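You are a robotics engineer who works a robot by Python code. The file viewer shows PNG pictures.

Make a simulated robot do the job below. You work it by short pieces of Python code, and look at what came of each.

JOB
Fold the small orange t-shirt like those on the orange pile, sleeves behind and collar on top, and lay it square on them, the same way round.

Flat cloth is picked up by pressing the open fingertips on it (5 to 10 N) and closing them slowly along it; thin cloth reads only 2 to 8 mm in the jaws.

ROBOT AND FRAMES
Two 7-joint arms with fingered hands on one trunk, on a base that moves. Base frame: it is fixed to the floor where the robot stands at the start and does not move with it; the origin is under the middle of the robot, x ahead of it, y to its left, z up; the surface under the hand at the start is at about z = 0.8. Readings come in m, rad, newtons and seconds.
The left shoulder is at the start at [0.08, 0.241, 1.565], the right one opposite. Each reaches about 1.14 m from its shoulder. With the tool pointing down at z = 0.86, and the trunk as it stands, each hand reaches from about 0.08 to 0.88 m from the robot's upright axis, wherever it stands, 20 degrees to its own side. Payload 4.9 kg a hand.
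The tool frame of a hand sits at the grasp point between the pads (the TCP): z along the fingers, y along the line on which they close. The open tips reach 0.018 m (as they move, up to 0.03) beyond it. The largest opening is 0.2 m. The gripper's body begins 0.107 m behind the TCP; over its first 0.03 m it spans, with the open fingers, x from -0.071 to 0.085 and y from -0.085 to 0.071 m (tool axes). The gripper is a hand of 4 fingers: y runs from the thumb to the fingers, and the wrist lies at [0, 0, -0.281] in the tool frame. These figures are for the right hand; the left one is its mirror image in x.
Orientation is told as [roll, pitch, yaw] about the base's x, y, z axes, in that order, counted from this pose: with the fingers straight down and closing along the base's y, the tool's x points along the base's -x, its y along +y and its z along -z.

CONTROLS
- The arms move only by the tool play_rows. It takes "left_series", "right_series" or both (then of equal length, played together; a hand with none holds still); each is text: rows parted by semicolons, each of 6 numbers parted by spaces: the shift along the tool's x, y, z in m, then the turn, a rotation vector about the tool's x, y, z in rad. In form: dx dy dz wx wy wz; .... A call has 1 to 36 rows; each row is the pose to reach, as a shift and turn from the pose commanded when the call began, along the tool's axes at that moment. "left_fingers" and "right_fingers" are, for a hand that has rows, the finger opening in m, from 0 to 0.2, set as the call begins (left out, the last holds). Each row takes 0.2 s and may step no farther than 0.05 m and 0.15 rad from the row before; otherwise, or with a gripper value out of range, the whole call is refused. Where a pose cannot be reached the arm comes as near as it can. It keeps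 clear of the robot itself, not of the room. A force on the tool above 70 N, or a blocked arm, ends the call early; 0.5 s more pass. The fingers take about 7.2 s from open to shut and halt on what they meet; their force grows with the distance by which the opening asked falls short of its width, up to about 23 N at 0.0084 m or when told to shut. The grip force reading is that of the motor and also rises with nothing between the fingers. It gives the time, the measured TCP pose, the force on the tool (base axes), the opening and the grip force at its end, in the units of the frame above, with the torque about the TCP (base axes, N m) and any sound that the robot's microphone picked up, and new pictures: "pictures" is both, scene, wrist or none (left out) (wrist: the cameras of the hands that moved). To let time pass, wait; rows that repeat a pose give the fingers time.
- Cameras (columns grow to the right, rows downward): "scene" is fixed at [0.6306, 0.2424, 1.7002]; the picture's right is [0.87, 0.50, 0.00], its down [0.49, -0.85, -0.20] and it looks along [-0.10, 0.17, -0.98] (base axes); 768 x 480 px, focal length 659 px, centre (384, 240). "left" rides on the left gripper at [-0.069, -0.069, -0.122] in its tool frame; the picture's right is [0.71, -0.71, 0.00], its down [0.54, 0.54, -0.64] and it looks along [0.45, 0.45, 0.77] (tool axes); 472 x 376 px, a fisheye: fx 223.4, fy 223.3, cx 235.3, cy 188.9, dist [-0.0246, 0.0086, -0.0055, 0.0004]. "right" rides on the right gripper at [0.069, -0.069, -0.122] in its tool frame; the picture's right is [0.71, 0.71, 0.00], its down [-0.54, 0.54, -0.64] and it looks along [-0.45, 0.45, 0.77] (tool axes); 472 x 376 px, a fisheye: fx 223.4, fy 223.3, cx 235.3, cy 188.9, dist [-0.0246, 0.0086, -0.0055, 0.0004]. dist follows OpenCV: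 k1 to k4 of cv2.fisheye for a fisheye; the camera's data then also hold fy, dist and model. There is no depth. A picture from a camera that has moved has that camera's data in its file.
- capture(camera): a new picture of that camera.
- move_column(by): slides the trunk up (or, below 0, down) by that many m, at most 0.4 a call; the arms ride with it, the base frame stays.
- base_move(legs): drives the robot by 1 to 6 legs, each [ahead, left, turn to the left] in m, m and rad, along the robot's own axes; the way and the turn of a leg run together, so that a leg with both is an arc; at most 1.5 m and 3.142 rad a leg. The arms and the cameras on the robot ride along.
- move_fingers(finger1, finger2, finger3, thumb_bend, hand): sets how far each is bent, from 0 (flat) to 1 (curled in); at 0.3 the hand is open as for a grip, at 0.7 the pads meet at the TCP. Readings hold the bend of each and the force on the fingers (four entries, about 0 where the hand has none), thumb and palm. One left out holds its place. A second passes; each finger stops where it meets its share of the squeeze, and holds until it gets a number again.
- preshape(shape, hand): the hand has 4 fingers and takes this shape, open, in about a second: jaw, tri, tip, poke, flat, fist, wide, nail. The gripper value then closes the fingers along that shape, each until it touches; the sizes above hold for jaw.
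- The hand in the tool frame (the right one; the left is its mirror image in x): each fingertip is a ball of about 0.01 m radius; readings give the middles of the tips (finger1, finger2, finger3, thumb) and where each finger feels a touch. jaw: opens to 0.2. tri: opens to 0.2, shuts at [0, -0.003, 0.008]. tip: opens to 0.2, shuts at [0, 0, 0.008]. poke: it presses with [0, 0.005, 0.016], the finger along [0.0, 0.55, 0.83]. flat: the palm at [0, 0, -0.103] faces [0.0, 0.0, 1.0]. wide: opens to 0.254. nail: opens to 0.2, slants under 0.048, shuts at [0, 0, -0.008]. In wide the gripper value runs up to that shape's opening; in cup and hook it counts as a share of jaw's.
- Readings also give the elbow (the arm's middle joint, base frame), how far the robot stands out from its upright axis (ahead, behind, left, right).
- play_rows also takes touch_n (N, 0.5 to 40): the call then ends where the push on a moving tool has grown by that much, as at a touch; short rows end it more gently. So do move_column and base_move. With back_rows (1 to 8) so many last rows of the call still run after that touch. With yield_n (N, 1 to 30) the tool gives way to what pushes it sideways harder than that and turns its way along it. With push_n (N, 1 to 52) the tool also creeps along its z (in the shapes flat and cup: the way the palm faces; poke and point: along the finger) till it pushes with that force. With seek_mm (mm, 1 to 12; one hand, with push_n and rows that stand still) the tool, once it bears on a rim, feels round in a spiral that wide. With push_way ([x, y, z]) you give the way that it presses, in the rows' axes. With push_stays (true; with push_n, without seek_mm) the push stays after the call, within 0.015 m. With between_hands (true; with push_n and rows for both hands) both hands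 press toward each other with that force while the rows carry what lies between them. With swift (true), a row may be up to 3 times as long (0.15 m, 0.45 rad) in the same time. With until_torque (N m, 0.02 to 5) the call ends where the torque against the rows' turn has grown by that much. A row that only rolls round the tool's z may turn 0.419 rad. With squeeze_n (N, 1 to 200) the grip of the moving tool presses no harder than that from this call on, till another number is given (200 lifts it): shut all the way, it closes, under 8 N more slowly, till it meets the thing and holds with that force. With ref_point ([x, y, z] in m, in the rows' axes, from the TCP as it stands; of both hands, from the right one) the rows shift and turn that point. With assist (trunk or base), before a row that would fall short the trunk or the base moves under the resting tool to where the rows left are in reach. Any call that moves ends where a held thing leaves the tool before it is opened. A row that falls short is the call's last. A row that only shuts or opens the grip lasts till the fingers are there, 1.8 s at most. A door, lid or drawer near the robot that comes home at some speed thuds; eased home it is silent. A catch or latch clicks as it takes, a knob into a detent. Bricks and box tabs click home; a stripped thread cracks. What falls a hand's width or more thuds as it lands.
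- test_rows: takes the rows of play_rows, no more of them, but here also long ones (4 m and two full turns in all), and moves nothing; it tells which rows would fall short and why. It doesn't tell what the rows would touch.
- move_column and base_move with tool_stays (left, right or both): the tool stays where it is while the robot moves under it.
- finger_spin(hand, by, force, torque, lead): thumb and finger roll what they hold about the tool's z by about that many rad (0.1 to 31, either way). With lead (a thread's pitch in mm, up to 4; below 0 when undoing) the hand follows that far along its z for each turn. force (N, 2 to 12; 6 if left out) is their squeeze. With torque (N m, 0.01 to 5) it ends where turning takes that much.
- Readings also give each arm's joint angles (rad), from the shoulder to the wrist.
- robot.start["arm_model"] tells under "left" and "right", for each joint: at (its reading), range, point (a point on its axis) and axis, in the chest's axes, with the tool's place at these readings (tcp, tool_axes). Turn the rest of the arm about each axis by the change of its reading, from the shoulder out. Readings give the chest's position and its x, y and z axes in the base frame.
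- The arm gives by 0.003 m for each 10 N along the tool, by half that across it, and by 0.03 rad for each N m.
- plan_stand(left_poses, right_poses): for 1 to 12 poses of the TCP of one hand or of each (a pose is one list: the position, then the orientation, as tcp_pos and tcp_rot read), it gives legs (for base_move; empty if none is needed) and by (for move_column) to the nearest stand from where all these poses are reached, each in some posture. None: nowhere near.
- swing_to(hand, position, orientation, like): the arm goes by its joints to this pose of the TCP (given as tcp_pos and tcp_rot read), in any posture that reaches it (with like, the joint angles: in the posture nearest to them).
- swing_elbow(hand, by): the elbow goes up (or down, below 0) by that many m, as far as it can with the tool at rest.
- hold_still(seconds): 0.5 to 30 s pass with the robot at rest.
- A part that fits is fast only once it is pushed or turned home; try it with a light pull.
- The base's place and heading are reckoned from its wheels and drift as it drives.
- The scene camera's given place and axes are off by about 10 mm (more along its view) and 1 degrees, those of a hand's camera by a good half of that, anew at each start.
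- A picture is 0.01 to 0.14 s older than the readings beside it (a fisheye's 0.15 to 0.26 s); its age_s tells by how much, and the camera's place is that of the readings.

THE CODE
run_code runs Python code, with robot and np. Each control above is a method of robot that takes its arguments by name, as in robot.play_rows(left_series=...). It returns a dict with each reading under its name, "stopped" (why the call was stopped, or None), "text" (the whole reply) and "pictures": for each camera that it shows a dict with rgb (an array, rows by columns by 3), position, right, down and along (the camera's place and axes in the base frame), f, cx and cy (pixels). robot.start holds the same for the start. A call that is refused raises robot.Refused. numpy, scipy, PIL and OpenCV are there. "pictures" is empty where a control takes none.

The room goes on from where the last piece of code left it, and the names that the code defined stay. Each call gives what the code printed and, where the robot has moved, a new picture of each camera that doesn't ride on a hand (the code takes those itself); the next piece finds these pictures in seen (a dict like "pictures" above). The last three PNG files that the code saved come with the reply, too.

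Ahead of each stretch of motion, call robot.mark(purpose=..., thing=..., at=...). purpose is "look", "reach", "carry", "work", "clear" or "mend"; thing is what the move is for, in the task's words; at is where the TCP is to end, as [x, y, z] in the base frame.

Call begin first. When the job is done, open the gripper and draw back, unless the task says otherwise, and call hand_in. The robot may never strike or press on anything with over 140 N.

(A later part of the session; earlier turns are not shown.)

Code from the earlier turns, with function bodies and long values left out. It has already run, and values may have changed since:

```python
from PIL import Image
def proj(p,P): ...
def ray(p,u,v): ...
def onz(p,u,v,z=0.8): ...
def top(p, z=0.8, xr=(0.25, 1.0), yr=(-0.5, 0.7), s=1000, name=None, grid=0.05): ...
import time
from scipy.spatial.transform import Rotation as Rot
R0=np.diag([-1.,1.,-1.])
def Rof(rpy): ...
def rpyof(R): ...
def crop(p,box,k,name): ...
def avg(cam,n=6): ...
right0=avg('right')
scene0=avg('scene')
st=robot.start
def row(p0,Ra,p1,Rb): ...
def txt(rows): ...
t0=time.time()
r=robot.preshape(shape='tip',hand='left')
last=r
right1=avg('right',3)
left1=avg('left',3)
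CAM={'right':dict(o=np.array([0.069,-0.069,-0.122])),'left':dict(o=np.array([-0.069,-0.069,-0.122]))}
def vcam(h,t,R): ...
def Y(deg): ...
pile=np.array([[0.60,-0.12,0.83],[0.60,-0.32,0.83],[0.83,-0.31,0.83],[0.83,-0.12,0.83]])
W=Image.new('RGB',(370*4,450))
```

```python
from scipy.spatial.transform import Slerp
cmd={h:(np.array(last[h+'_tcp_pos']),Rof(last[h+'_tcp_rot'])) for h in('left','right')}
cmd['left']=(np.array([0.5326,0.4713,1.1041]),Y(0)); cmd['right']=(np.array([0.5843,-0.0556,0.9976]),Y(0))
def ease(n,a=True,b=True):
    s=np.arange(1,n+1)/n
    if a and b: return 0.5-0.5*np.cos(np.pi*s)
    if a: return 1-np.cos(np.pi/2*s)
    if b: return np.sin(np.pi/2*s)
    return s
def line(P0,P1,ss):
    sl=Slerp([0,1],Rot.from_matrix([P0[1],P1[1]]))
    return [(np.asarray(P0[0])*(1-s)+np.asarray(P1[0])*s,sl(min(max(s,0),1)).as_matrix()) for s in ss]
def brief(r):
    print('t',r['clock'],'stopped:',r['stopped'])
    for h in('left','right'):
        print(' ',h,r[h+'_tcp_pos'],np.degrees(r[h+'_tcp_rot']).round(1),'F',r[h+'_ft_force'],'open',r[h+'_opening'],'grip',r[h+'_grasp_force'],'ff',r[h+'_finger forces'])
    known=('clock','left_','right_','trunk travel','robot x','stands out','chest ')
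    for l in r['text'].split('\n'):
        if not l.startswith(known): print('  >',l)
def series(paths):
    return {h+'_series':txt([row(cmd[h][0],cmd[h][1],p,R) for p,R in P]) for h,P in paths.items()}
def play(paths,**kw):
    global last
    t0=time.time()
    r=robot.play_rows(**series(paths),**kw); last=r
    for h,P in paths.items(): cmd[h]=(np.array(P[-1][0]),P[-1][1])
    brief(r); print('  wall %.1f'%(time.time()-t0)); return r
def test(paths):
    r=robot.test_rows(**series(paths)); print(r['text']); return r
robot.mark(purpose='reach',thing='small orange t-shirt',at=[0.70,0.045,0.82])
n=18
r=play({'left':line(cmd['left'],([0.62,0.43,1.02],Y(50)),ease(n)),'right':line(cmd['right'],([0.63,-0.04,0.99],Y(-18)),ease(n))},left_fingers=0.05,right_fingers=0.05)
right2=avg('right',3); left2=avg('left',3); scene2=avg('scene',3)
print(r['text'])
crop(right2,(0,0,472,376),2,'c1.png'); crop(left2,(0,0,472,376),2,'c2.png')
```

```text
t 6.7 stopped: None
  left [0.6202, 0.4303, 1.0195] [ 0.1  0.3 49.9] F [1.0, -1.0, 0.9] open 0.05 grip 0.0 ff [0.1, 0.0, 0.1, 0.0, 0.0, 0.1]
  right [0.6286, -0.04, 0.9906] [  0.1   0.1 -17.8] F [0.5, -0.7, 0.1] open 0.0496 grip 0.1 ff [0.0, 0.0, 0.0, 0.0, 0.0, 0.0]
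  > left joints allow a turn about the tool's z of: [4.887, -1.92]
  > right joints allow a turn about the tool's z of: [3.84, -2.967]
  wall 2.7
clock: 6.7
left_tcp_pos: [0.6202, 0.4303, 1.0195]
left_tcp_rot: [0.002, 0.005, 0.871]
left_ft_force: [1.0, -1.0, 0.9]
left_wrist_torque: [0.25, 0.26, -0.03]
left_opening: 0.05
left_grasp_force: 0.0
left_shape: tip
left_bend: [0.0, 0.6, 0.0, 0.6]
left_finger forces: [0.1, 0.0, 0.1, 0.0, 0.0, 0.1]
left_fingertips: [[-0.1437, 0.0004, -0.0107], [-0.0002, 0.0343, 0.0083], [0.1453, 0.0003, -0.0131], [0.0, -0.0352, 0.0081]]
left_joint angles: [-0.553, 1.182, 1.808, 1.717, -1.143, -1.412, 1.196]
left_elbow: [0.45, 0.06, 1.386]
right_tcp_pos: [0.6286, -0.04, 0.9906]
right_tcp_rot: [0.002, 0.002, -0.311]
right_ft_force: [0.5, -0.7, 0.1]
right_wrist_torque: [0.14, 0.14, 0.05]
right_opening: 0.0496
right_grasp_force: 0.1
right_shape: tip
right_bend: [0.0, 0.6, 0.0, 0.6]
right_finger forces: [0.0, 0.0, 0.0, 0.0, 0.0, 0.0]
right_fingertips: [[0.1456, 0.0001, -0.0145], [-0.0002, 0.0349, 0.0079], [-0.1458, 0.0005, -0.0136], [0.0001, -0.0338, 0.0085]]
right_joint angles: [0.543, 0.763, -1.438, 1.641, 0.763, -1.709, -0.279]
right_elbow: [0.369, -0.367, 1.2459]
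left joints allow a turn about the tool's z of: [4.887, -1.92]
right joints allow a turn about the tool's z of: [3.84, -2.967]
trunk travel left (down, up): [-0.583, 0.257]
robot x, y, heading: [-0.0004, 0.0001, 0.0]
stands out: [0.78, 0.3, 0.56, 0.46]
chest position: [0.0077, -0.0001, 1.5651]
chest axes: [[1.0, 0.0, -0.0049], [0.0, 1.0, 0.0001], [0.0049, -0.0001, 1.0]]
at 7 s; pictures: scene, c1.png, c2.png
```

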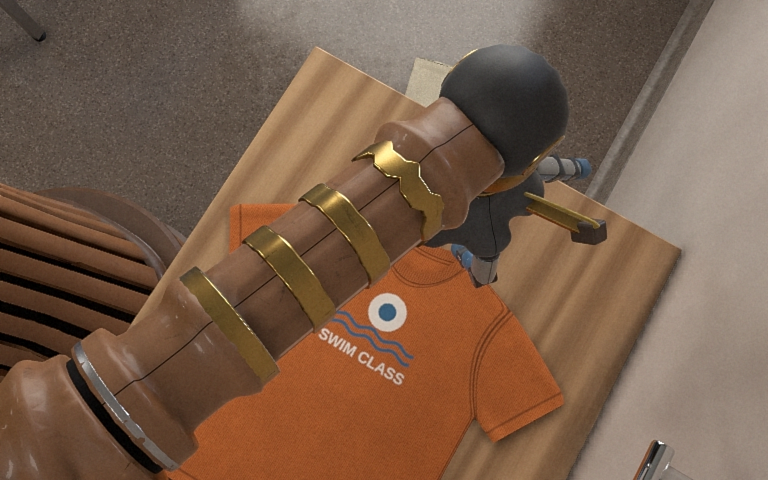

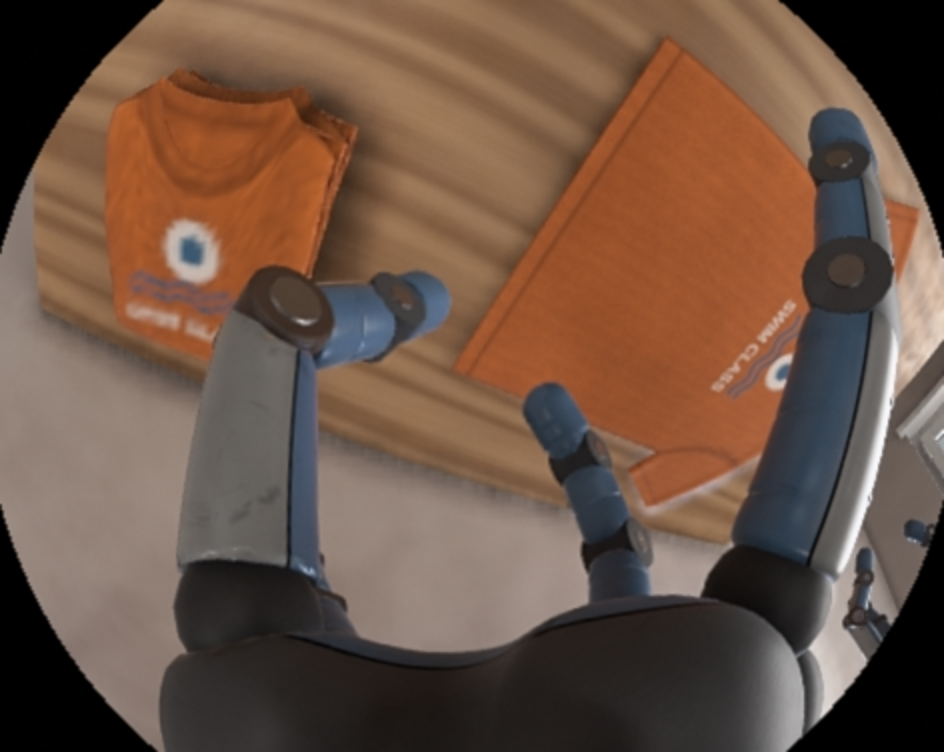

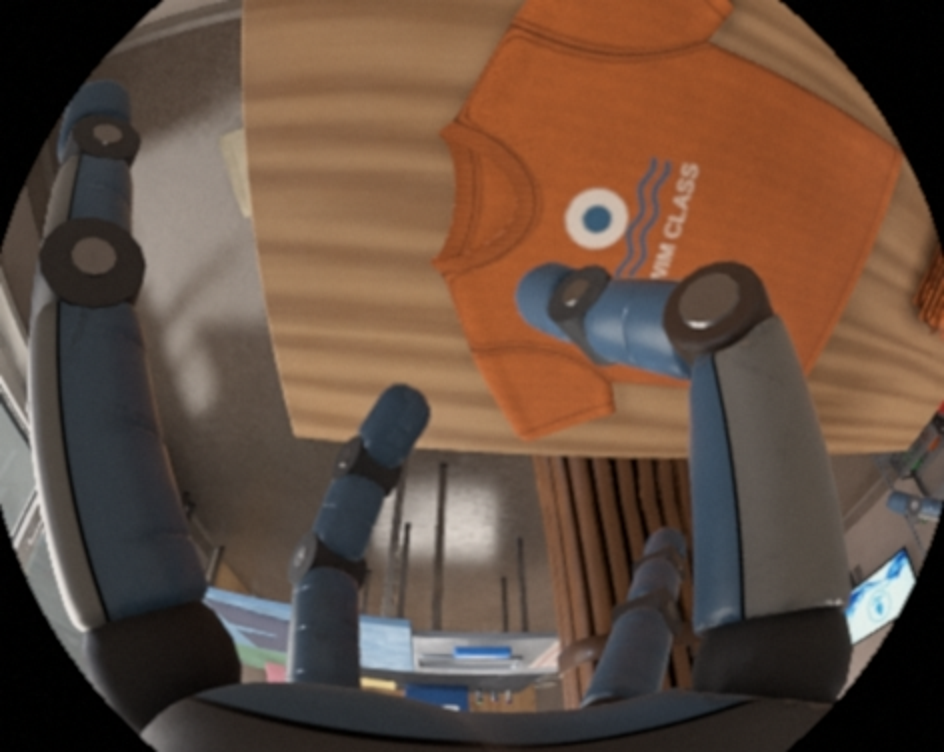

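```python
from scipy.optimize import least_squares
views={}
def addview(name,cam,p,obs,k=2): views[name]=dict(cam=cam,p=p,obs={n:np.array(v)/k for n,v in obs.items()})
addview('s0','scene',scene0,dict(logo=(775,625),colN=(802,424),colF=(939,503),cufFT=(1128,806),cufFB=(992,884),pitF=(948,838),pitN=(513,574),cufNB=(459,567),hemN=(299,929),cufNT=(462,410),tFL=(1362,499),tNL=(634,94)))
addview('l1','left',left1,dict(logo=(528,6),colF=(379,62),colN=(470,138),cufNT=(684,219),pitN=(694,106),tNL=(510,370),tFL=(125,64)))
addview('l2','left',left2,dict(logo=(597,218),colF=(441,133),colN=(433,263),cufNT=(526,440),cufNB=(614,412),pitF=(711,42),cufFB=(733,10),hemF=(901,148),tNL=(294,436)))
addview('r1','right',right1,dict(hemN=(675,153),hemF=(387,390),logo=(684,456),cufFT=(533,544),cufFB=(521,508),pitF=(549,499)))
addview('r2','right',right2,dict(hemN=(670,37),hemF=(453,371),cufFT=(647,506),cufFB=(628,470),cufNT=(919,209)))
corr={c:np.zeros(6) for c in('scene','left','right')}
def fix(p,cam,c=None):
    c=corr[cam] if c is None else c
    A=np.stack([p['right'],p['down'],p['along']],1); q=dict(p)
    q['position']=np.asarray(p['position'])+A@c[:3]; B=A@Rot.from_rotvec(c[3:]).as_matrix()
    q['right'],q['down'],q['along']=B.T; return q
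def BA(free=(),zprior=(0.803,0.01),verbose=True):
    names=sorted({n for v in views.values() for n in v['obs']})
    P0={}
    for n in names:
        P0[n]=np.mean([onz(v['p'],*v['obs'][n],z=0.83 if n in free else 0.8) for v in views.values() if n in v['obs']],0)
    x0=np.r_[np.zeros(18),0.803,np.concatenate([P0[n] for n in names])]
    def un(x):
        cs=dict(zip(('scene','left','right'),x[:18].reshape(3,6))); P={}
        for i,n in enumerate(names): P[n]=x[19+3*i:22+3*i]
        return cs,x[18],P
    def res(x):
        cs,z,P=un(x); o=[]
        for v in views.values():
            q=fix(v['p'],v['cam'],cs[v['cam']])
            for n,uv in v['obs'].items(): o+=list((proj(q,P[n])-uv)/1.0)
        for c,k in(('scene',1),('left',.55),('right',.55)):
            o+=list(cs[c][:3]/(0.008*k)); o+=list(cs[c][3:]/(0.014*k))
        for n in names:
            if n in free: o.append((P[n][2]-0.83)/0.1)
            else: o.append((P[n][2]-z+(0.003 if n[0]=='t' else 0))/0.0015)
        o.append((z-zprior[0])/zprior[1]); return np.array(o)
    s=least_squares(res,x0,loss='soft_l1',f_scale=2); cs,z,P=un(s.x); corr.update(cs)
    cov=np.linalg.inv(s.jac.T@s.jac); sd=np.sqrt(np.diag(cov))
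    if verbose:
        print('z',round(z,4),round(sd[18],4),'rms',np.sqrt(np.mean(s.fun**2)).round(2))
        for c in cs: print(c,(cs[c][:3]*1000).round(1),np.degrees(cs[c][3:]).round(2))
        for i,n in enumerate(names): print(n,P[n].round(4),sd[19+3*i:22+3*i].round(4))
        for vn,v in views.items():
            q=fix(v['p'],v['cam']); print(vn,{n:np.round(proj(q,P[n])-uv,1).tolist() for n,uv in v['obs'].items() if np.linalg.norm(proj(q,P[n])-uv)>1.5})
    return z,P
zt,PT=BA()
crop(right2,(30,20,200,200),5,'c1.png'); crop(right1,(30,10,200,190),5,'c2.png')
```

```text
z 0.8089 0.0039 rms 0.51
scene [ 3.7  2.8 10.3] [ 0.41  0.87 -0.3 ]
left [-0.1  1.1  5.8] [-0.22 -0.12 -0.03]
right [-4.9  0.7 -7. ] [ 0.22 -0.08  0.16]
colF [0.6619 0.4559 0.809 ] [0.0015 0.0016 0.0041]
colN [0.5534 0.4562 0.8089] [0.0017 0.0016 0.0041]
cufFB [0.8098 0.2533 0.8101] [0.0023 0.0021 0.0041]
cufFT [0.8643 0.3418 0.8089] [0.0025 0.0023 0.0042]
cufNB [0.4034 0.256  0.8092] [0.0025 0.0024 0.0041]
cufNT [0.3475 0.3468 0.8084] [0.0024 0.0022 0.0041]
hemF [0.7713 0.01   0.8084] [0.0029 0.003  0.004 ]
hemN [0.4425 0.0104 0.8091] [0.0026 0.0029 0.004 ]
logo [0.6075 0.3289 0.8085] [0.0017 0.0018 0.0041]
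pitF [0.773  0.2654 0.8088] [0.0021 0.0021 0.0041]
pitN [0.4387 0.2688 0.809 ] [0.0022 0.0023 0.0041]
tFL [0.9126 0.6066 0.8058] [0.0028 0.0026 0.0041]
tNL [0.325  0.6128 0.8058] [0.0027 0.0026 0.0041]
s0 {}
l1 {}
l2 {}
r1 {}
r2 {}
at 7 s; pictures: c1.png, c2.png
```

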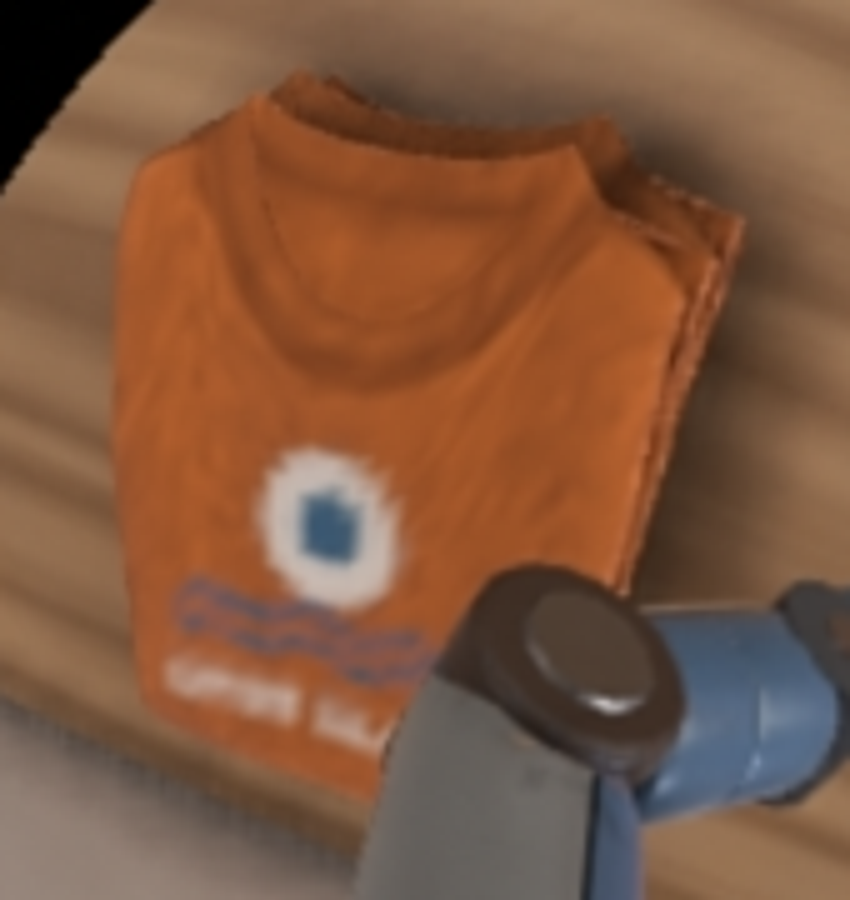

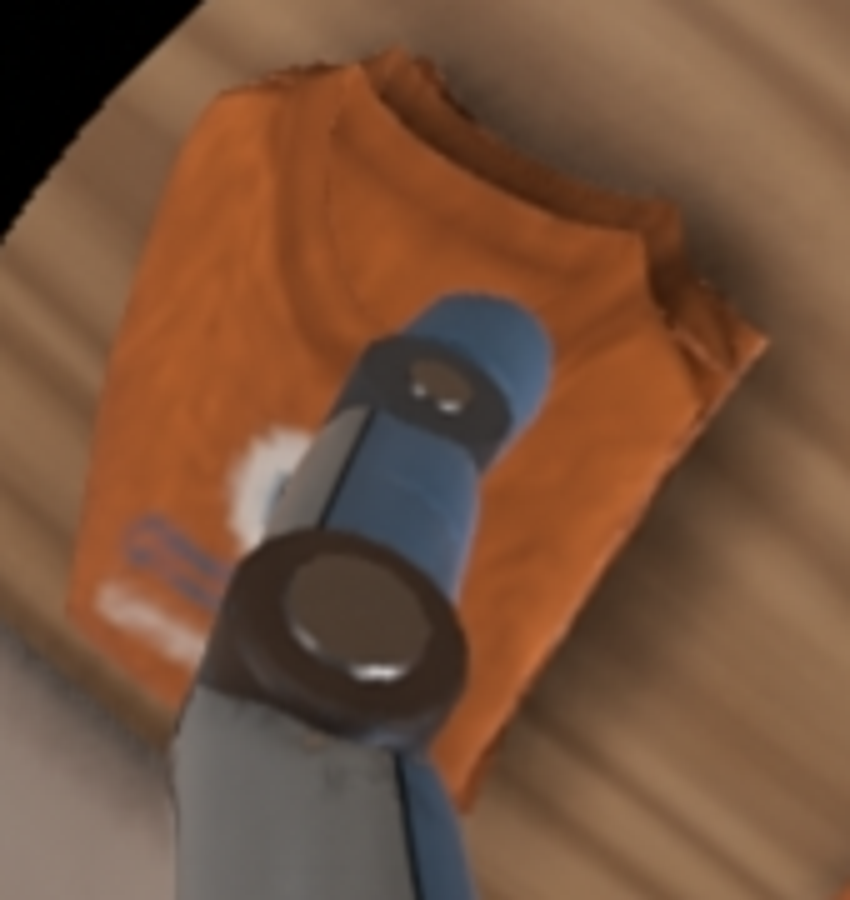

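```python
def addobs(view,obs,off,k):
    for n,v in obs.items(): views[view]['obs'][n]=np.array(v)/k+np.array(off)
addobs('r2',dict(PcR=(257,97),PcL=(576,144),PsR=(137,170),PsL=(686,298),PfR=(140,708),Plogo=(330,528),PbL=(745,217)),(30,20),5)
addobs('r1',dict(PcR=(357,64),PcL=(643,233),PsR=(215,97),PsL=(702,398),PfR=(67,607),PbL=(771,342)),(30,10),5)
FREE=('PcR','PcL','PsR','PsL','PfR','Plogo','PbL')
zt,PT=BA(free=FREE)
q=fix(right2,'right')
for z in (0.82,0.83,0.84,0.85,0.86):
    g={n:onz(q,*views['r2']['obs'][n],z=z) for n in FREE}
    print(z,'collar',np.linalg.norm(g['PcR']-g['PcL']).round(4),'logo',np.linalg.norm((g['PcR']+g['PcL'])/2-g['Plogo']).round(4),'width',np.linalg.norm(g['PsR']-g['PsL']).round(4))
top(q,z=0.84,xr=(0.5,0.95),yr=(-0.45,-0.0),s=2000,name='c1.png')
```

```text
z 0.8081 0.0038 rms 0.47
scene [3.5 2.8 9.3] [ 0.4   0.86 -0.25]
left [0.1 1.  5.8] [-0.21 -0.13  0.  ]
right [-5.4 -0.  -7.9] [ 0.26 -0.12  0.17]
PbL [ 0.602  -0.14    0.8302] [0.0035 0.0026 0.0137]
PcL [ 0.5938 -0.1833  0.8529] [0.0032 0.0035 0.0122]
PcR [ 0.6043 -0.2855  0.8469] [0.0043 0.0086 0.0146]
PfR [ 0.8269 -0.3066  0.8483] [0.0192 0.0127 0.0183]
Plogo [ 0.7374 -0.238   0.83  ] [0.0686 0.0506 0.1   ]
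PsL [ 0.6258 -0.1449  0.8357] [0.0045 0.0027 0.0139]
PsR [ 0.6298 -0.3178  0.8577] [0.0057 0.0107 0.0147]
colF [0.6619 0.4557 0.8082] [0.0015 0.0015 0.004 ]
colN [0.5532 0.456  0.8081] [0.0016 0.0016 0.004 ]
cufFB [0.81   0.2525 0.8093] [0.0023 0.0019 0.004 ]
cufFT [0.8646 0.3412 0.808 ] [0.0025 0.0021 0.0041]
cufNB [0.4027 0.2555 0.8084] [0.0023 0.0023 0.004 ]
cufNT [0.3467 0.3466 0.8076] [0.0022 0.0022 0.004 ]
hemF [0.7713 0.0087 0.8076] [0.0029 0.0024 0.0039]
hemN [0.4416 0.0094 0.8084] [0.0024 0.0025 0.0039]
logo [0.6073 0.3284 0.8077] [0.0017 0.0017 0.004 ]
pitF [0.7732 0.2647 0.808 ] [0.0021 0.0018 0.004 ]
pitN [0.4381 0.2684 0.8082] [0.0021 0.0022 0.0041]
tFL [0.9131 0.6064 0.8051] [0.0027 0.0026 0.0041]
tNL [0.3244 0.613  0.805 ] [0.0026 0.0026 0.004 ]
s0 {}
l1 {}
l2 {}
r1 {}
r2 {}
0.82 collar 0.1111 logo 0.1387 width 0.2024
0.83 collar 0.1074 logo 0.1341 width 0.1956
0.84 collar 0.1037 logo 0.1294 width 0.1888
0.85 collar 0.0999 logo 0.1248 width 0.182
0.86 collar 0.0962 logo 0.1201 width 0.1753
at 7 s; pictures: c1.png
```

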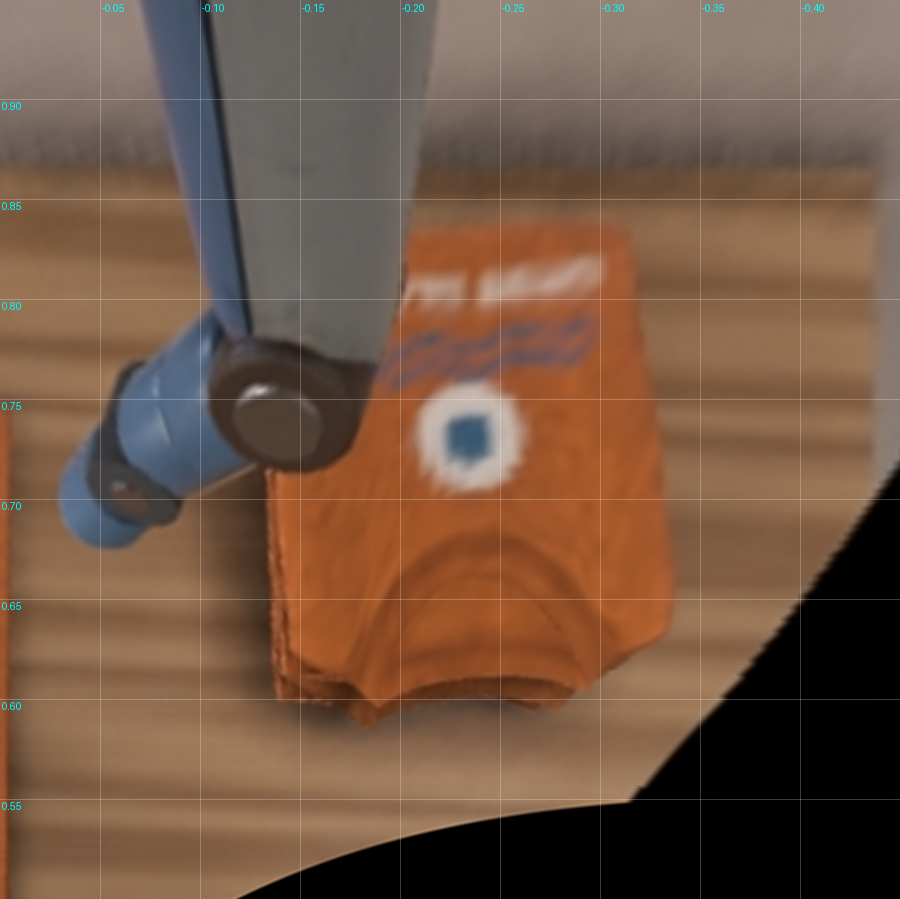

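```python
XF=0.701; XN=0.513; YL=0.398; YR=0.035
robot.mark(purpose='reach',thing='small orange t-shirt',at=[XF,YR,0.826])
n=14
r=play({'left':line(cmd['left'],([XF,YL,0.86],Y(90)),ease(n)),'right':line(cmd['right'],([XF,YR,0.86],Y(-90)),ease(n))})
right3=avg('right',3); left3=avg('left',3); scene3=avg('scene',3)
crop(right3,(0,0,472,376),2,'c1.png'); crop(left3,(0,0,472,376),2,'c2.png')
print(r['left_fingertips'],r['right_fingertips'])
```

```text
t 10.6 stopped: None
  left [0.6995, 0.3981, 0.8605] [ 0.  -0.1 89.7] F [1.0, -1.3, -0.2] open 0.05 grip 0.0 ff [0.1, 0.0, 0.1, 0.0, 0.1, 0.0]
  right [0.7, 0.0348, 0.8606] [  0.   -0.1 -90. ] F [0.7, -1.5, 1.6] open 0.0496 grip 0.1 ff [0.0, 0.1, 0.0, 0.0, 0.0, 0.0]
  > left joints allow a turn about the tool's z of: [5.585, -0.698]
  > right joints allow a turn about the tool's z of: [2.443, -4.014]
  wall 2.4
[[-0.1437, 0.0004, -0.0107], [-0.0002, 0.0343, 0.0083], [0.1453, 0.0003, -0.0131], [0.0, -0.0352, 0.0081]] [[0.1456, 0.0001, -0.0145], [-0.0002, 0.0349, 0.0079], [-0.1458, 0.0005, -0.0136], [0.0001, -0.0338, 0.0085]]
at 11 s; pictures: scene, c1.png, c2.png
```

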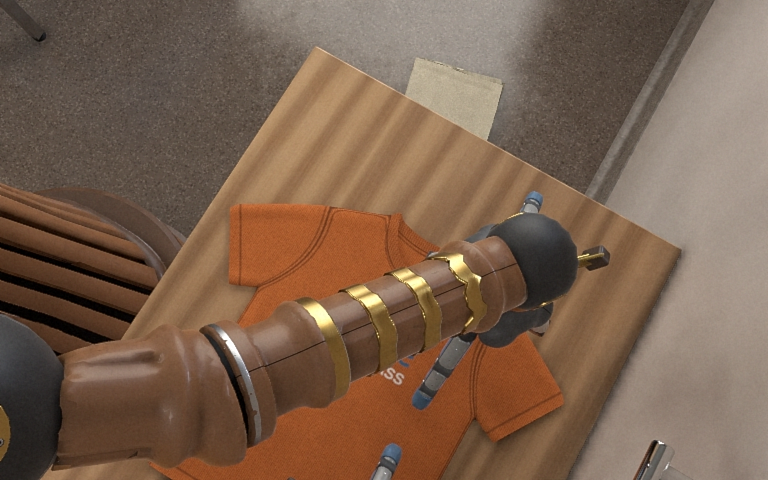

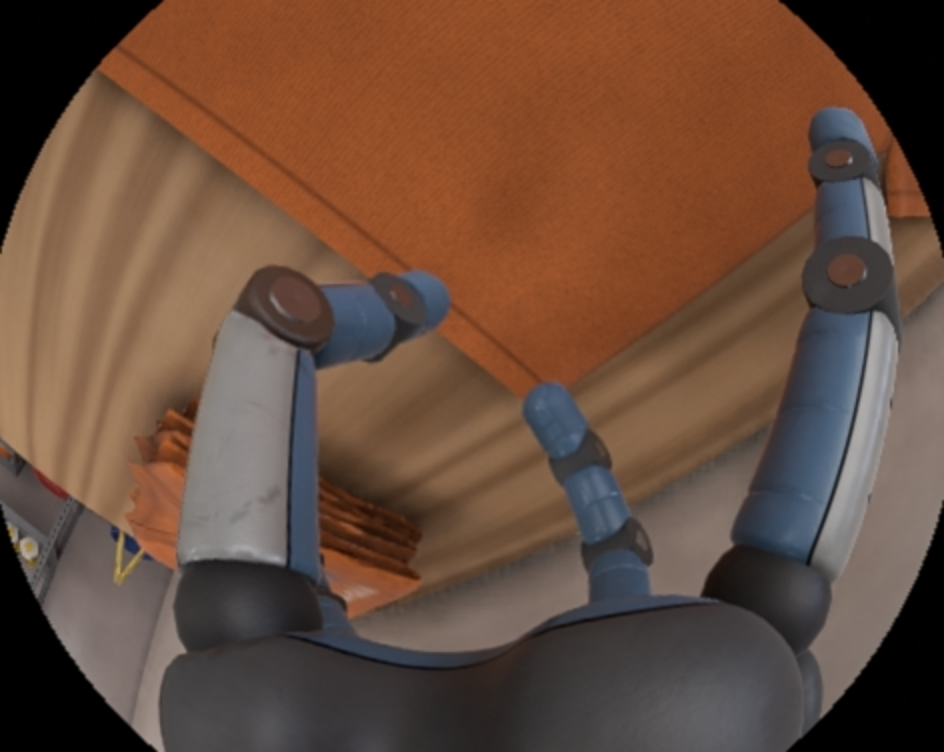

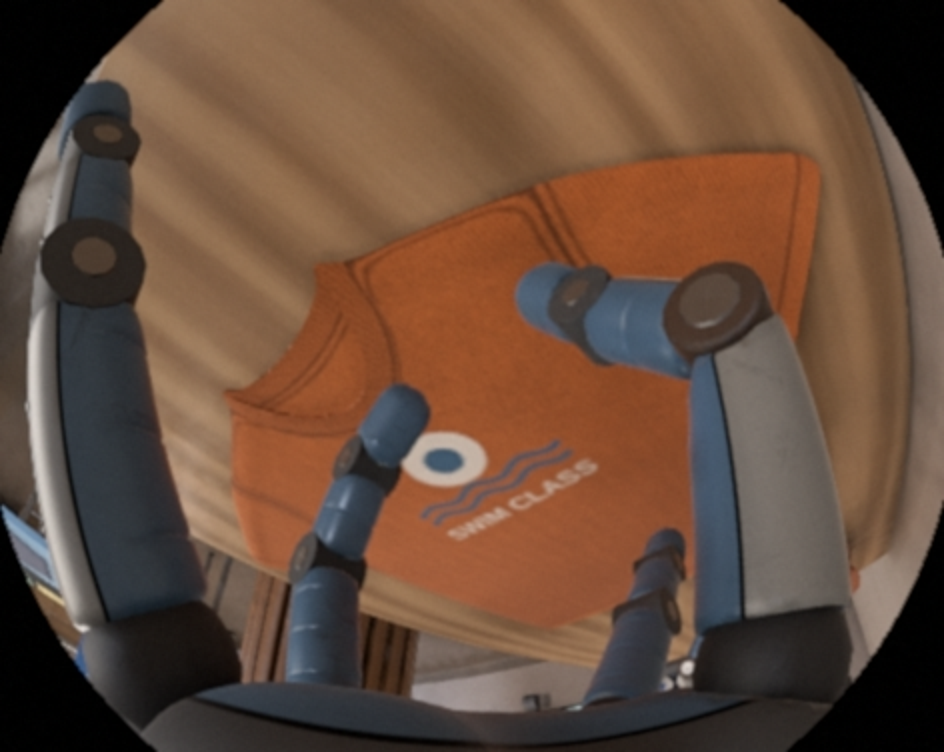

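```python
addview('l3','left',left3,dict(logo=(444,461),colF=(315,266),colN=(223,392),cufFT=(820,158),hemN=(543,629)))
addview('r3','right',right3,dict(cufFB=(930,216),PfL=(420,578),PcL=(128,466)))
del views['r3']['obs']['cufFB']; del views['r3']['obs']['PfL']
zt,PT=BA(free=FREE)
a=top(fix(left3,'left'),z=zt,xr=(0.5,0.9),yr=(0.2,0.5),s=2000); b=top(fix(right3,'right'),z=zt,xr=(0.5,0.9),yr=(-0.2,0.1),s=2000)
W=Image.new('RGB',(1200,800)); W.paste(a,(0,0)); W.paste(b,(600,0)); W.save('w.png')
crop(right3,(40,170,240,330),5,'c1.png')
```

```text
z 0.8078 0.0036 rms 0.55
scene [ 1.7 -0.7  7.7] [ 0.15  1.02 -0.45]
left [0.4 0.8 6.5] [-0.12 -0.02 -0.24]
right [-8.  -0.2 -8.1] [ 0.15 -0.03  0.21]
PbL [ 0.6025 -0.1411  0.8341] [0.0035 0.0021 0.0132]
PcL [ 0.5947 -0.184   0.8562] [0.002  0.0019 0.0043]
PcR [ 0.6047 -0.2847  0.8502] [0.0043 0.0085 0.0141]
PfR [ 0.8242 -0.3053  0.8519] [0.0187 0.0125 0.0178]
Plogo [ 0.7385 -0.2396  0.83  ] [0.0686 0.0503 0.1   ]
PsL [ 0.6259 -0.1459  0.8397] [0.0045 0.0022 0.0133]
PsR [ 0.6299 -0.3165  0.8609] [0.0056 0.0105 0.0143]
colF [0.6622 0.4556 0.8085] [0.0012 0.0011 0.0038]
colN [0.5539 0.4561 0.8073] [0.0014 0.0012 0.0038]
cufFB [0.812  0.253  0.8089] [0.0018 0.0016 0.0038]
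cufFT [0.8684 0.3426 0.808 ] [0.0017 0.0016 0.0038]
cufNB [0.4039 0.2547 0.8079] [0.0021 0.0019 0.0039]
cufNT [0.3478 0.3456 0.8073] [0.002  0.0019 0.0038]
hemF [0.7737 0.0081 0.8068] [0.0026 0.0018 0.0038]
hemN [0.4426 0.0084 0.8077] [0.0022 0.0017 0.0038]
logo [0.6082 0.3285 0.8081] [0.0013 0.0013 0.0037]
pitF [0.7749 0.2651 0.8076] [0.0017 0.0016 0.0038]
pitN [0.4392 0.2678 0.8079] [0.002  0.0018 0.0039]
tFL [0.9145 0.6083 0.8046] [0.0023 0.0023 0.0039]
tNL [0.3247 0.6117 0.8047] [0.0023 0.0023 0.0039]
s0 {}
l1 {}
l2 {'cufFB': [-0.4, -1.6]}
r1 {}
r2 {}
l3 {'hemN': [1.8, 0.2]}
r3 {}
at 11 s; pictures: w.png, c1.png
```

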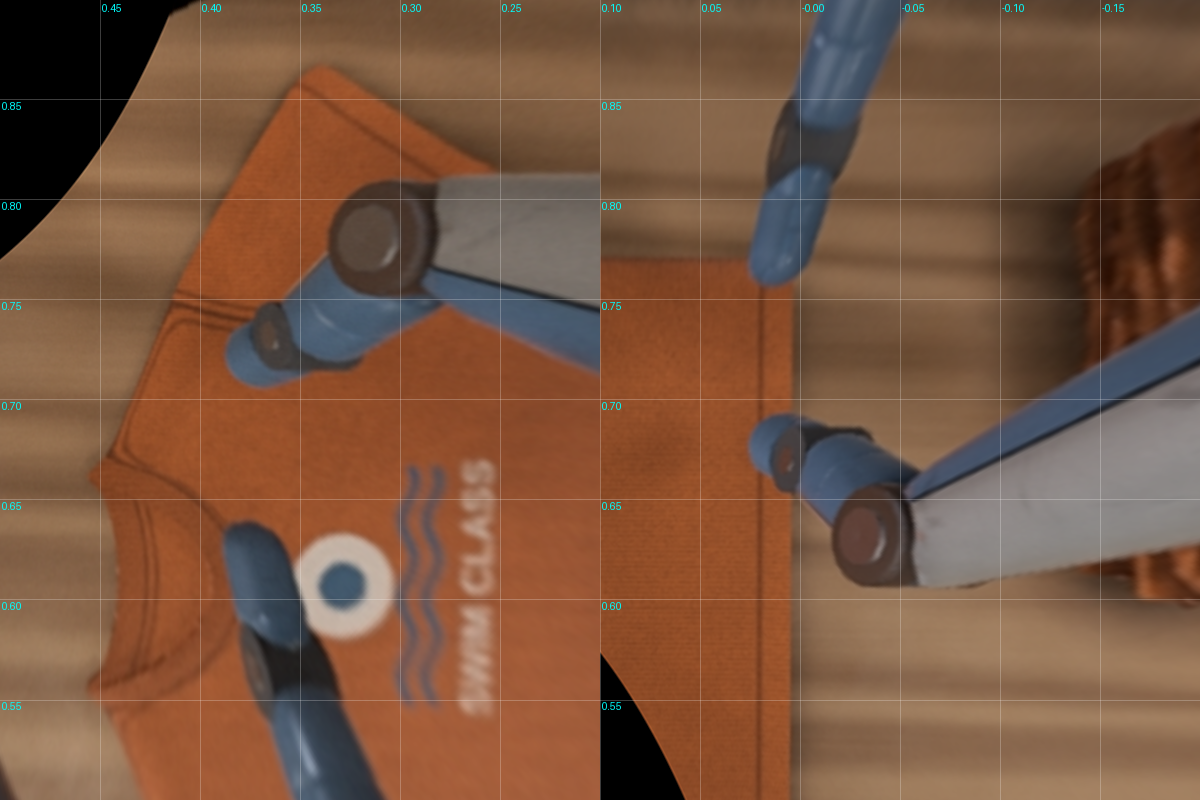

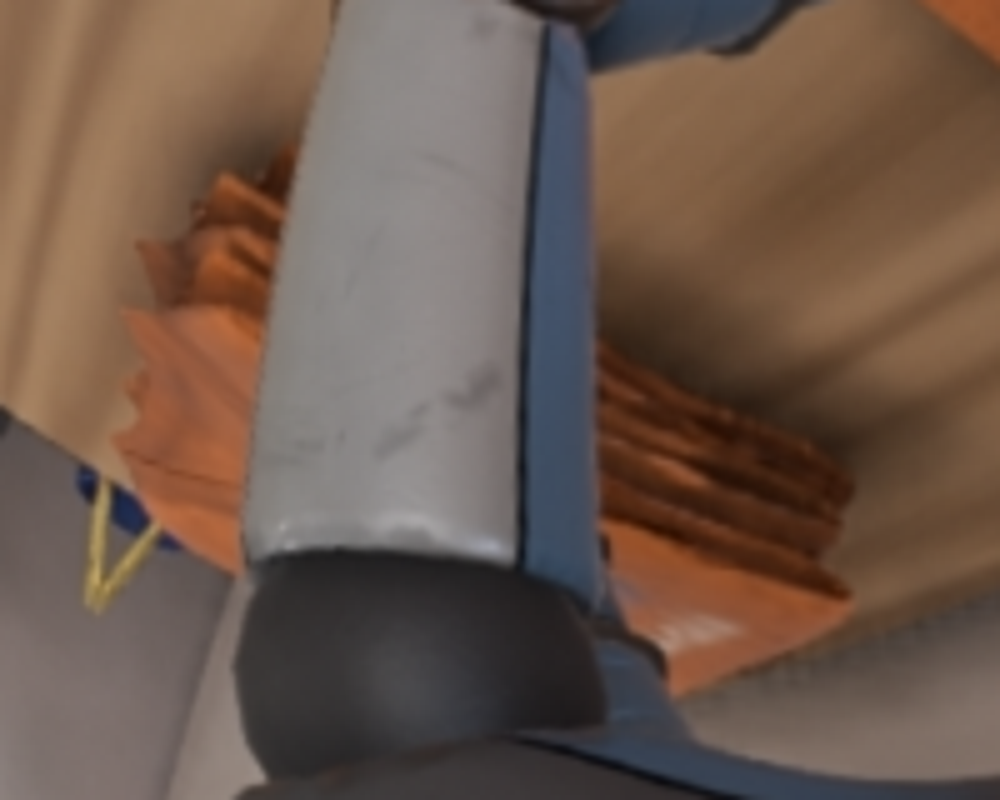

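```python
def sync(hs=('left','right')):
    for h in hs: cmd[h]=(np.array(last[h+'_tcp_pos']),cmd[h][1])
def hold(hs,n): return {h:[cmd[h]]*n for h in hs}
B=('left','right')
r=play({'left':line(cmd['left'],([XF+0.001,YL,0.832],Y(90)),ease(4)),'right':line(cmd['right'],([XF+0.001,YR-0.002,0.832],Y(-90)),ease(4))})
r=play(hold(B,6),push_n=6)
print(r['text'])
```

```text
t 11.7 stopped: None
  left [0.7007, 0.3981, 0.8329] [ 0.  -0.1 89.7] F [2.3, -0.5, 0.6] open 0.05 grip 0.0 ff [0.1, 0.0, 0.1, 0.1, 0.0, 0.0]
  right [0.7013, 0.0335, 0.8331] [ -0.1  -0.1 -89.9] F [-0.4, 0.2, 1.8] open 0.0496 grip 0.0 ff [0.1, 0.0, 0.0, 0.0, 0.0, 0.0]
  > left joints allow a turn about the tool's z of: [5.585, -0.698]
  > right joints allow a turn about the tool's z of: [2.443, -3.84]
  wall 1.0
t 13.4 stopped: None
  left [0.701, 0.3981, 0.8219] [ 0.  -0.1 89.7] F [0.9, -0.7, 1.1] open 0.05 grip 0.1 ff [0.1, 0.0, 0.0, 0.0, 0.0, 0.0]
  right [0.7013, 0.0335, 0.824] [ -0.1  -0.1 -89.9] F [-0.2, -0.7, 1.0] open 0.0496 grip 0.1 ff [0.1, 0.0, 0.0, 0.0, 0.0, 0.0]
  > left joints allow a turn about the tool's z of: [5.585, -0.698]
  > right joints allow a turn about the tool's z of: [2.443, -3.84]
  wall 4.0
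clock: 13.4
left_tcp_pos: [0.701, 0.3981, 0.8219]
left_tcp_rot: [0.0, -0.002, 1.566]
left_ft_force: [0.9, -0.7, 1.1]
left_mean force: [1.33, -0.52, 0.64]
left_wrist_torque: [0.29, 0.25, 0.1]
left_opening: 0.05
left_grasp_force: 0.1
left_shape: tip
left_bend: [0.0, 0.6, 0.0, 0.6]
left_finger forces: [0.1, 0.0, 0.0, 0.0, 0.0, 0.0]
left_fingertips: [[-0.1437, 0.0004, -0.0107], [-0.0002, 0.0343, 0.0083], [0.1453, 0.0003, -0.0131], [0.0, -0.0352, 0.0081]]
left_joint angles: [-0.358, 1.03, 1.902, 1.066, -1.197, -1.051, 2.236]
left_elbow: [0.446, 0.146, 1.323]
right_tcp_pos: [0.7013, 0.0335, 0.824]
right_tcp_rot: [-0.002, -0.002, -1.569]
right_ft_force: [-0.2, -0.7, 1.0]
right_mean force: [-0.06, -0.64, 0.52]
right_wrist_torque: [0.09, -0.04, 0.12]
right_opening: 0.0496
right_grasp_force: 0.1
right_shape: tip
right_bend: [0.0, 0.6, 0.0, 0.6]
right_finger forces: [0.1, 0.0, 0.0, 0.0, 0.0, 0.0]
right_fingertips: [[0.1456, 0.0001, -0.0145], [-0.0002, 0.0349, 0.0079], [-0.1458, 0.0005, -0.0136], [0.0001, -0.0338, 0.0085]]
right_joint angles: [0.028, 0.714, -1.068, 0.876, 0.63, -1.325, 0.738]
right_elbow: [0.389, -0.213, 1.24]
left joints allow a turn about the tool's z of: [5.585, -0.698]
right joints allow a turn about the tool's z of: [2.443, -3.84]
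trunk travel left (down, up): [-0.583, 0.257]
robot x, y, heading: [-0.0004, 0.0001, 0.0]
stands out: [0.79, 0.3, 0.56, 0.32]
chest position: [0.0081, 0.0011, 1.565]
chest axes: [[1.0, 0.0, -0.0052], [0.0, 1.0, -0.0007], [0.0052, 0.0007, 1.0]]
at 13 s; pictures: scene
```

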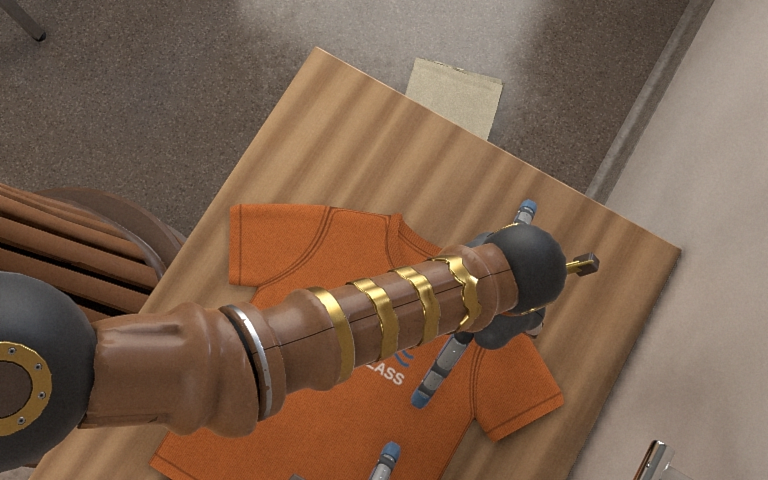

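```python
sync()
r=play(hold(B,8),push_n=7)
print(r['left_fingertips'],r['right_fingertips'])
right4=avg('right',2); left4=avg('left',2)
crop(right4,(0,0,472,376),2,'c1.png'); crop(left4,(0,0,472,376),2,'c2.png')
```

```text
t 15.3 stopped: None
  left [0.7011, 0.398, 0.8204] [-0.4 -0.1 89.7] F [1.8, -0.8, 7.0] open 0.05 grip 0.1 ff [0.1, 0.1, 0.0, 0.0, 0.0, 0.0]
  right [0.7018, 0.0332, 0.8199] [  0.   0. -90.] F [-2.1, 1.2, 7.9] open 0.0507 grip 0.1 ff [0.0, 0.0, 0.1, 0.0, 0.1, 0.0]
  > left joints allow a turn about the tool's z of: [5.585, -0.698]
  > right joints allow a turn about the tool's z of: [2.443, -3.84]
  wall 9.7
[[-0.1437, 0.0004, -0.0107], [-0.0005, 0.0341, 0.0084], [0.1453, 0.0003, -0.0131], [0.0001, -0.0344, 0.008]] [[0.1456, 0.0001, -0.0145], [0.0001, 0.0348, 0.0073], [-0.1458, 0.0005, -0.0136], [0.0001, -0.0349, 0.0079]]
at 15 s; pictures: scene, c1.png, c2.png
```

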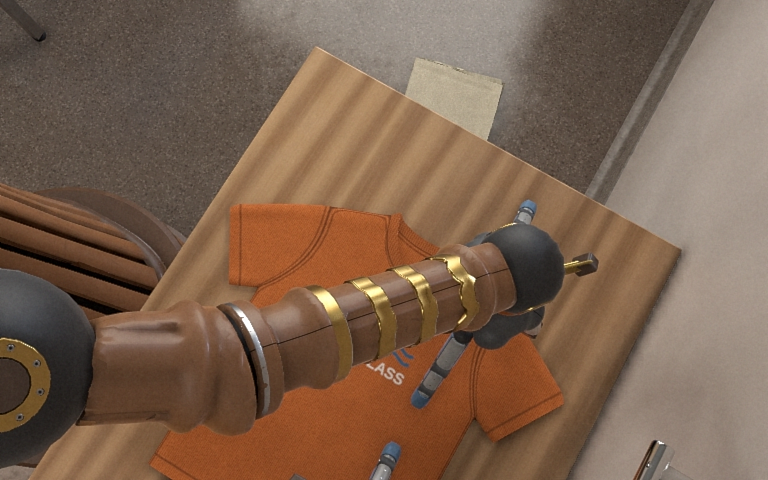

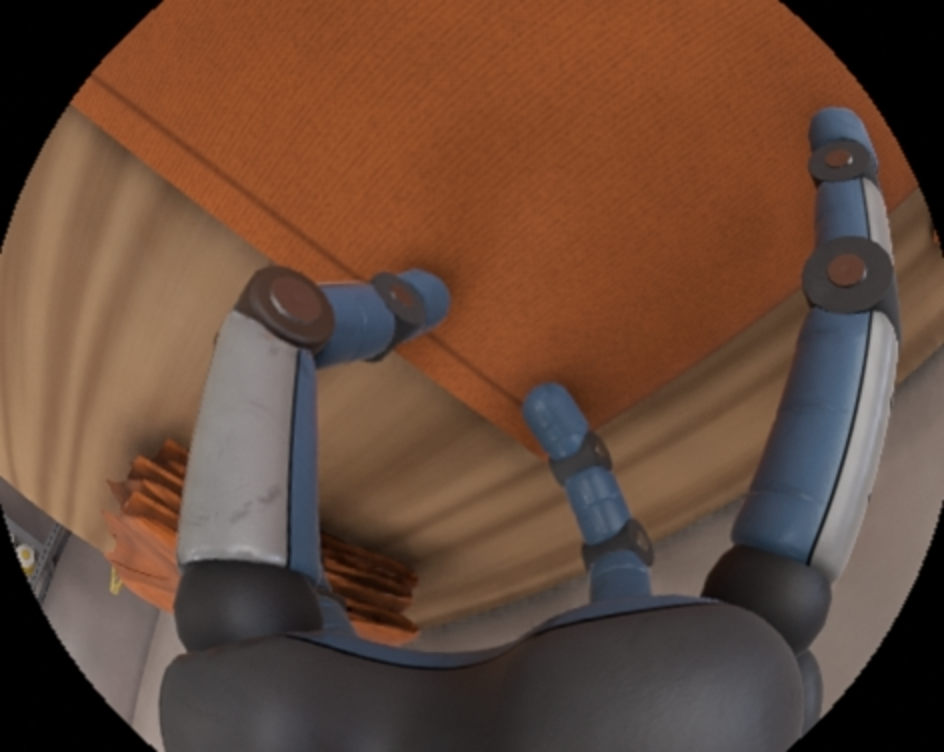

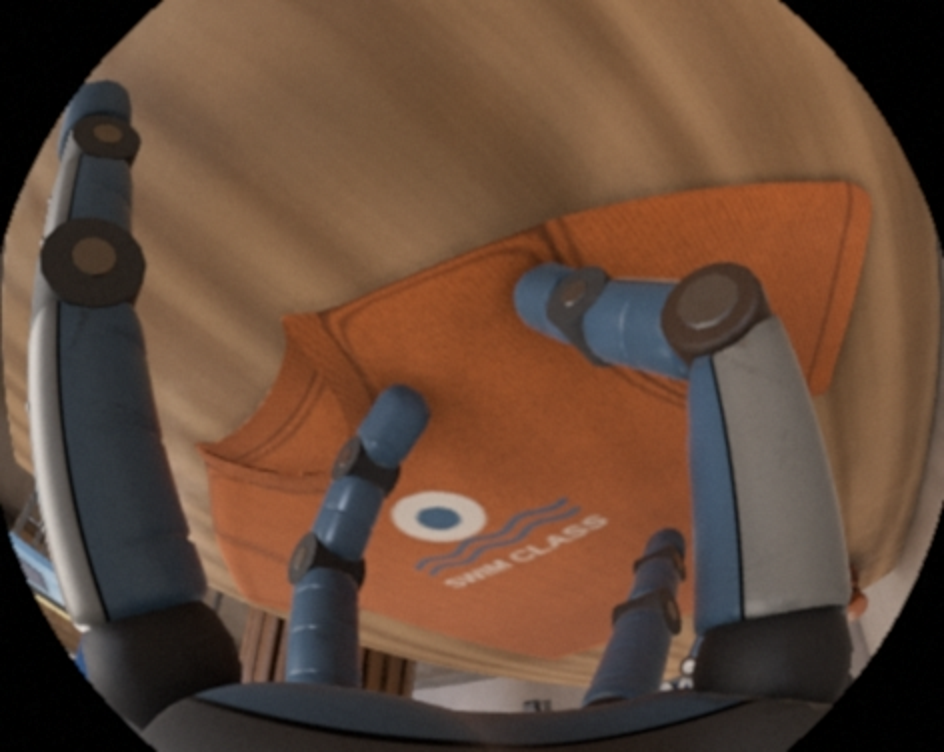

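```python
sync()
robot.mark(purpose='work',thing='small orange t-shirt',at=[XF,YR,0.82])
r=play(hold(B,12),push_n=7,left_fingers=0.0,right_fingers=0.0)
print(r['left_fingertips'],r['right_fingertips'])
def shots(k=2,n=2):
    global RI,LI,SI
    RI=avg('right',n); LI=avg('left',n); SI=avg('scene',n)
    crop(RI,(0,0,472,376),k,'cR.png'); crop(LI,(0,0,472,376),k,'cL.png')
shots()
```

```text
t 19.9 stopped: None
  left [0.7009, 0.3978, 0.8215] [-0.1 -0.1 89.7] F [1.5, -0.3, 6.6] open 0.0 grip 23.3 ff [0.0, 0.1, 0.0, 0.1, 0.1, 0.0]
  right [0.7019, 0.0337, 0.8204] [  0.   0. -90.] F [-2.0, 0.0, 7.3] open 0.0 grip 22.7 ff [0.0, 0.0, 0.1, 0.0, 0.1, 0.0]
  > left joints allow a turn about the tool's z of: [5.585, -0.698]
  > right joints allow a turn about the tool's z of: [2.443, -3.84]
  wall 28.3
[[-0.1287, 0.0004, 0.0009], [0.0001, 0.009, 0.0089], [0.1155, -0.0006, 0.0052], [-0.0002, -0.0091, 0.0093]] [[0.1162, 0.0004, 0.0062], [0.0008, 0.0118, 0.0075], [-0.116, 0.0, 0.0062], [0.0006, -0.0063, 0.0088]]
at 20 s; pictures: scene, cR.png, cL.png
```

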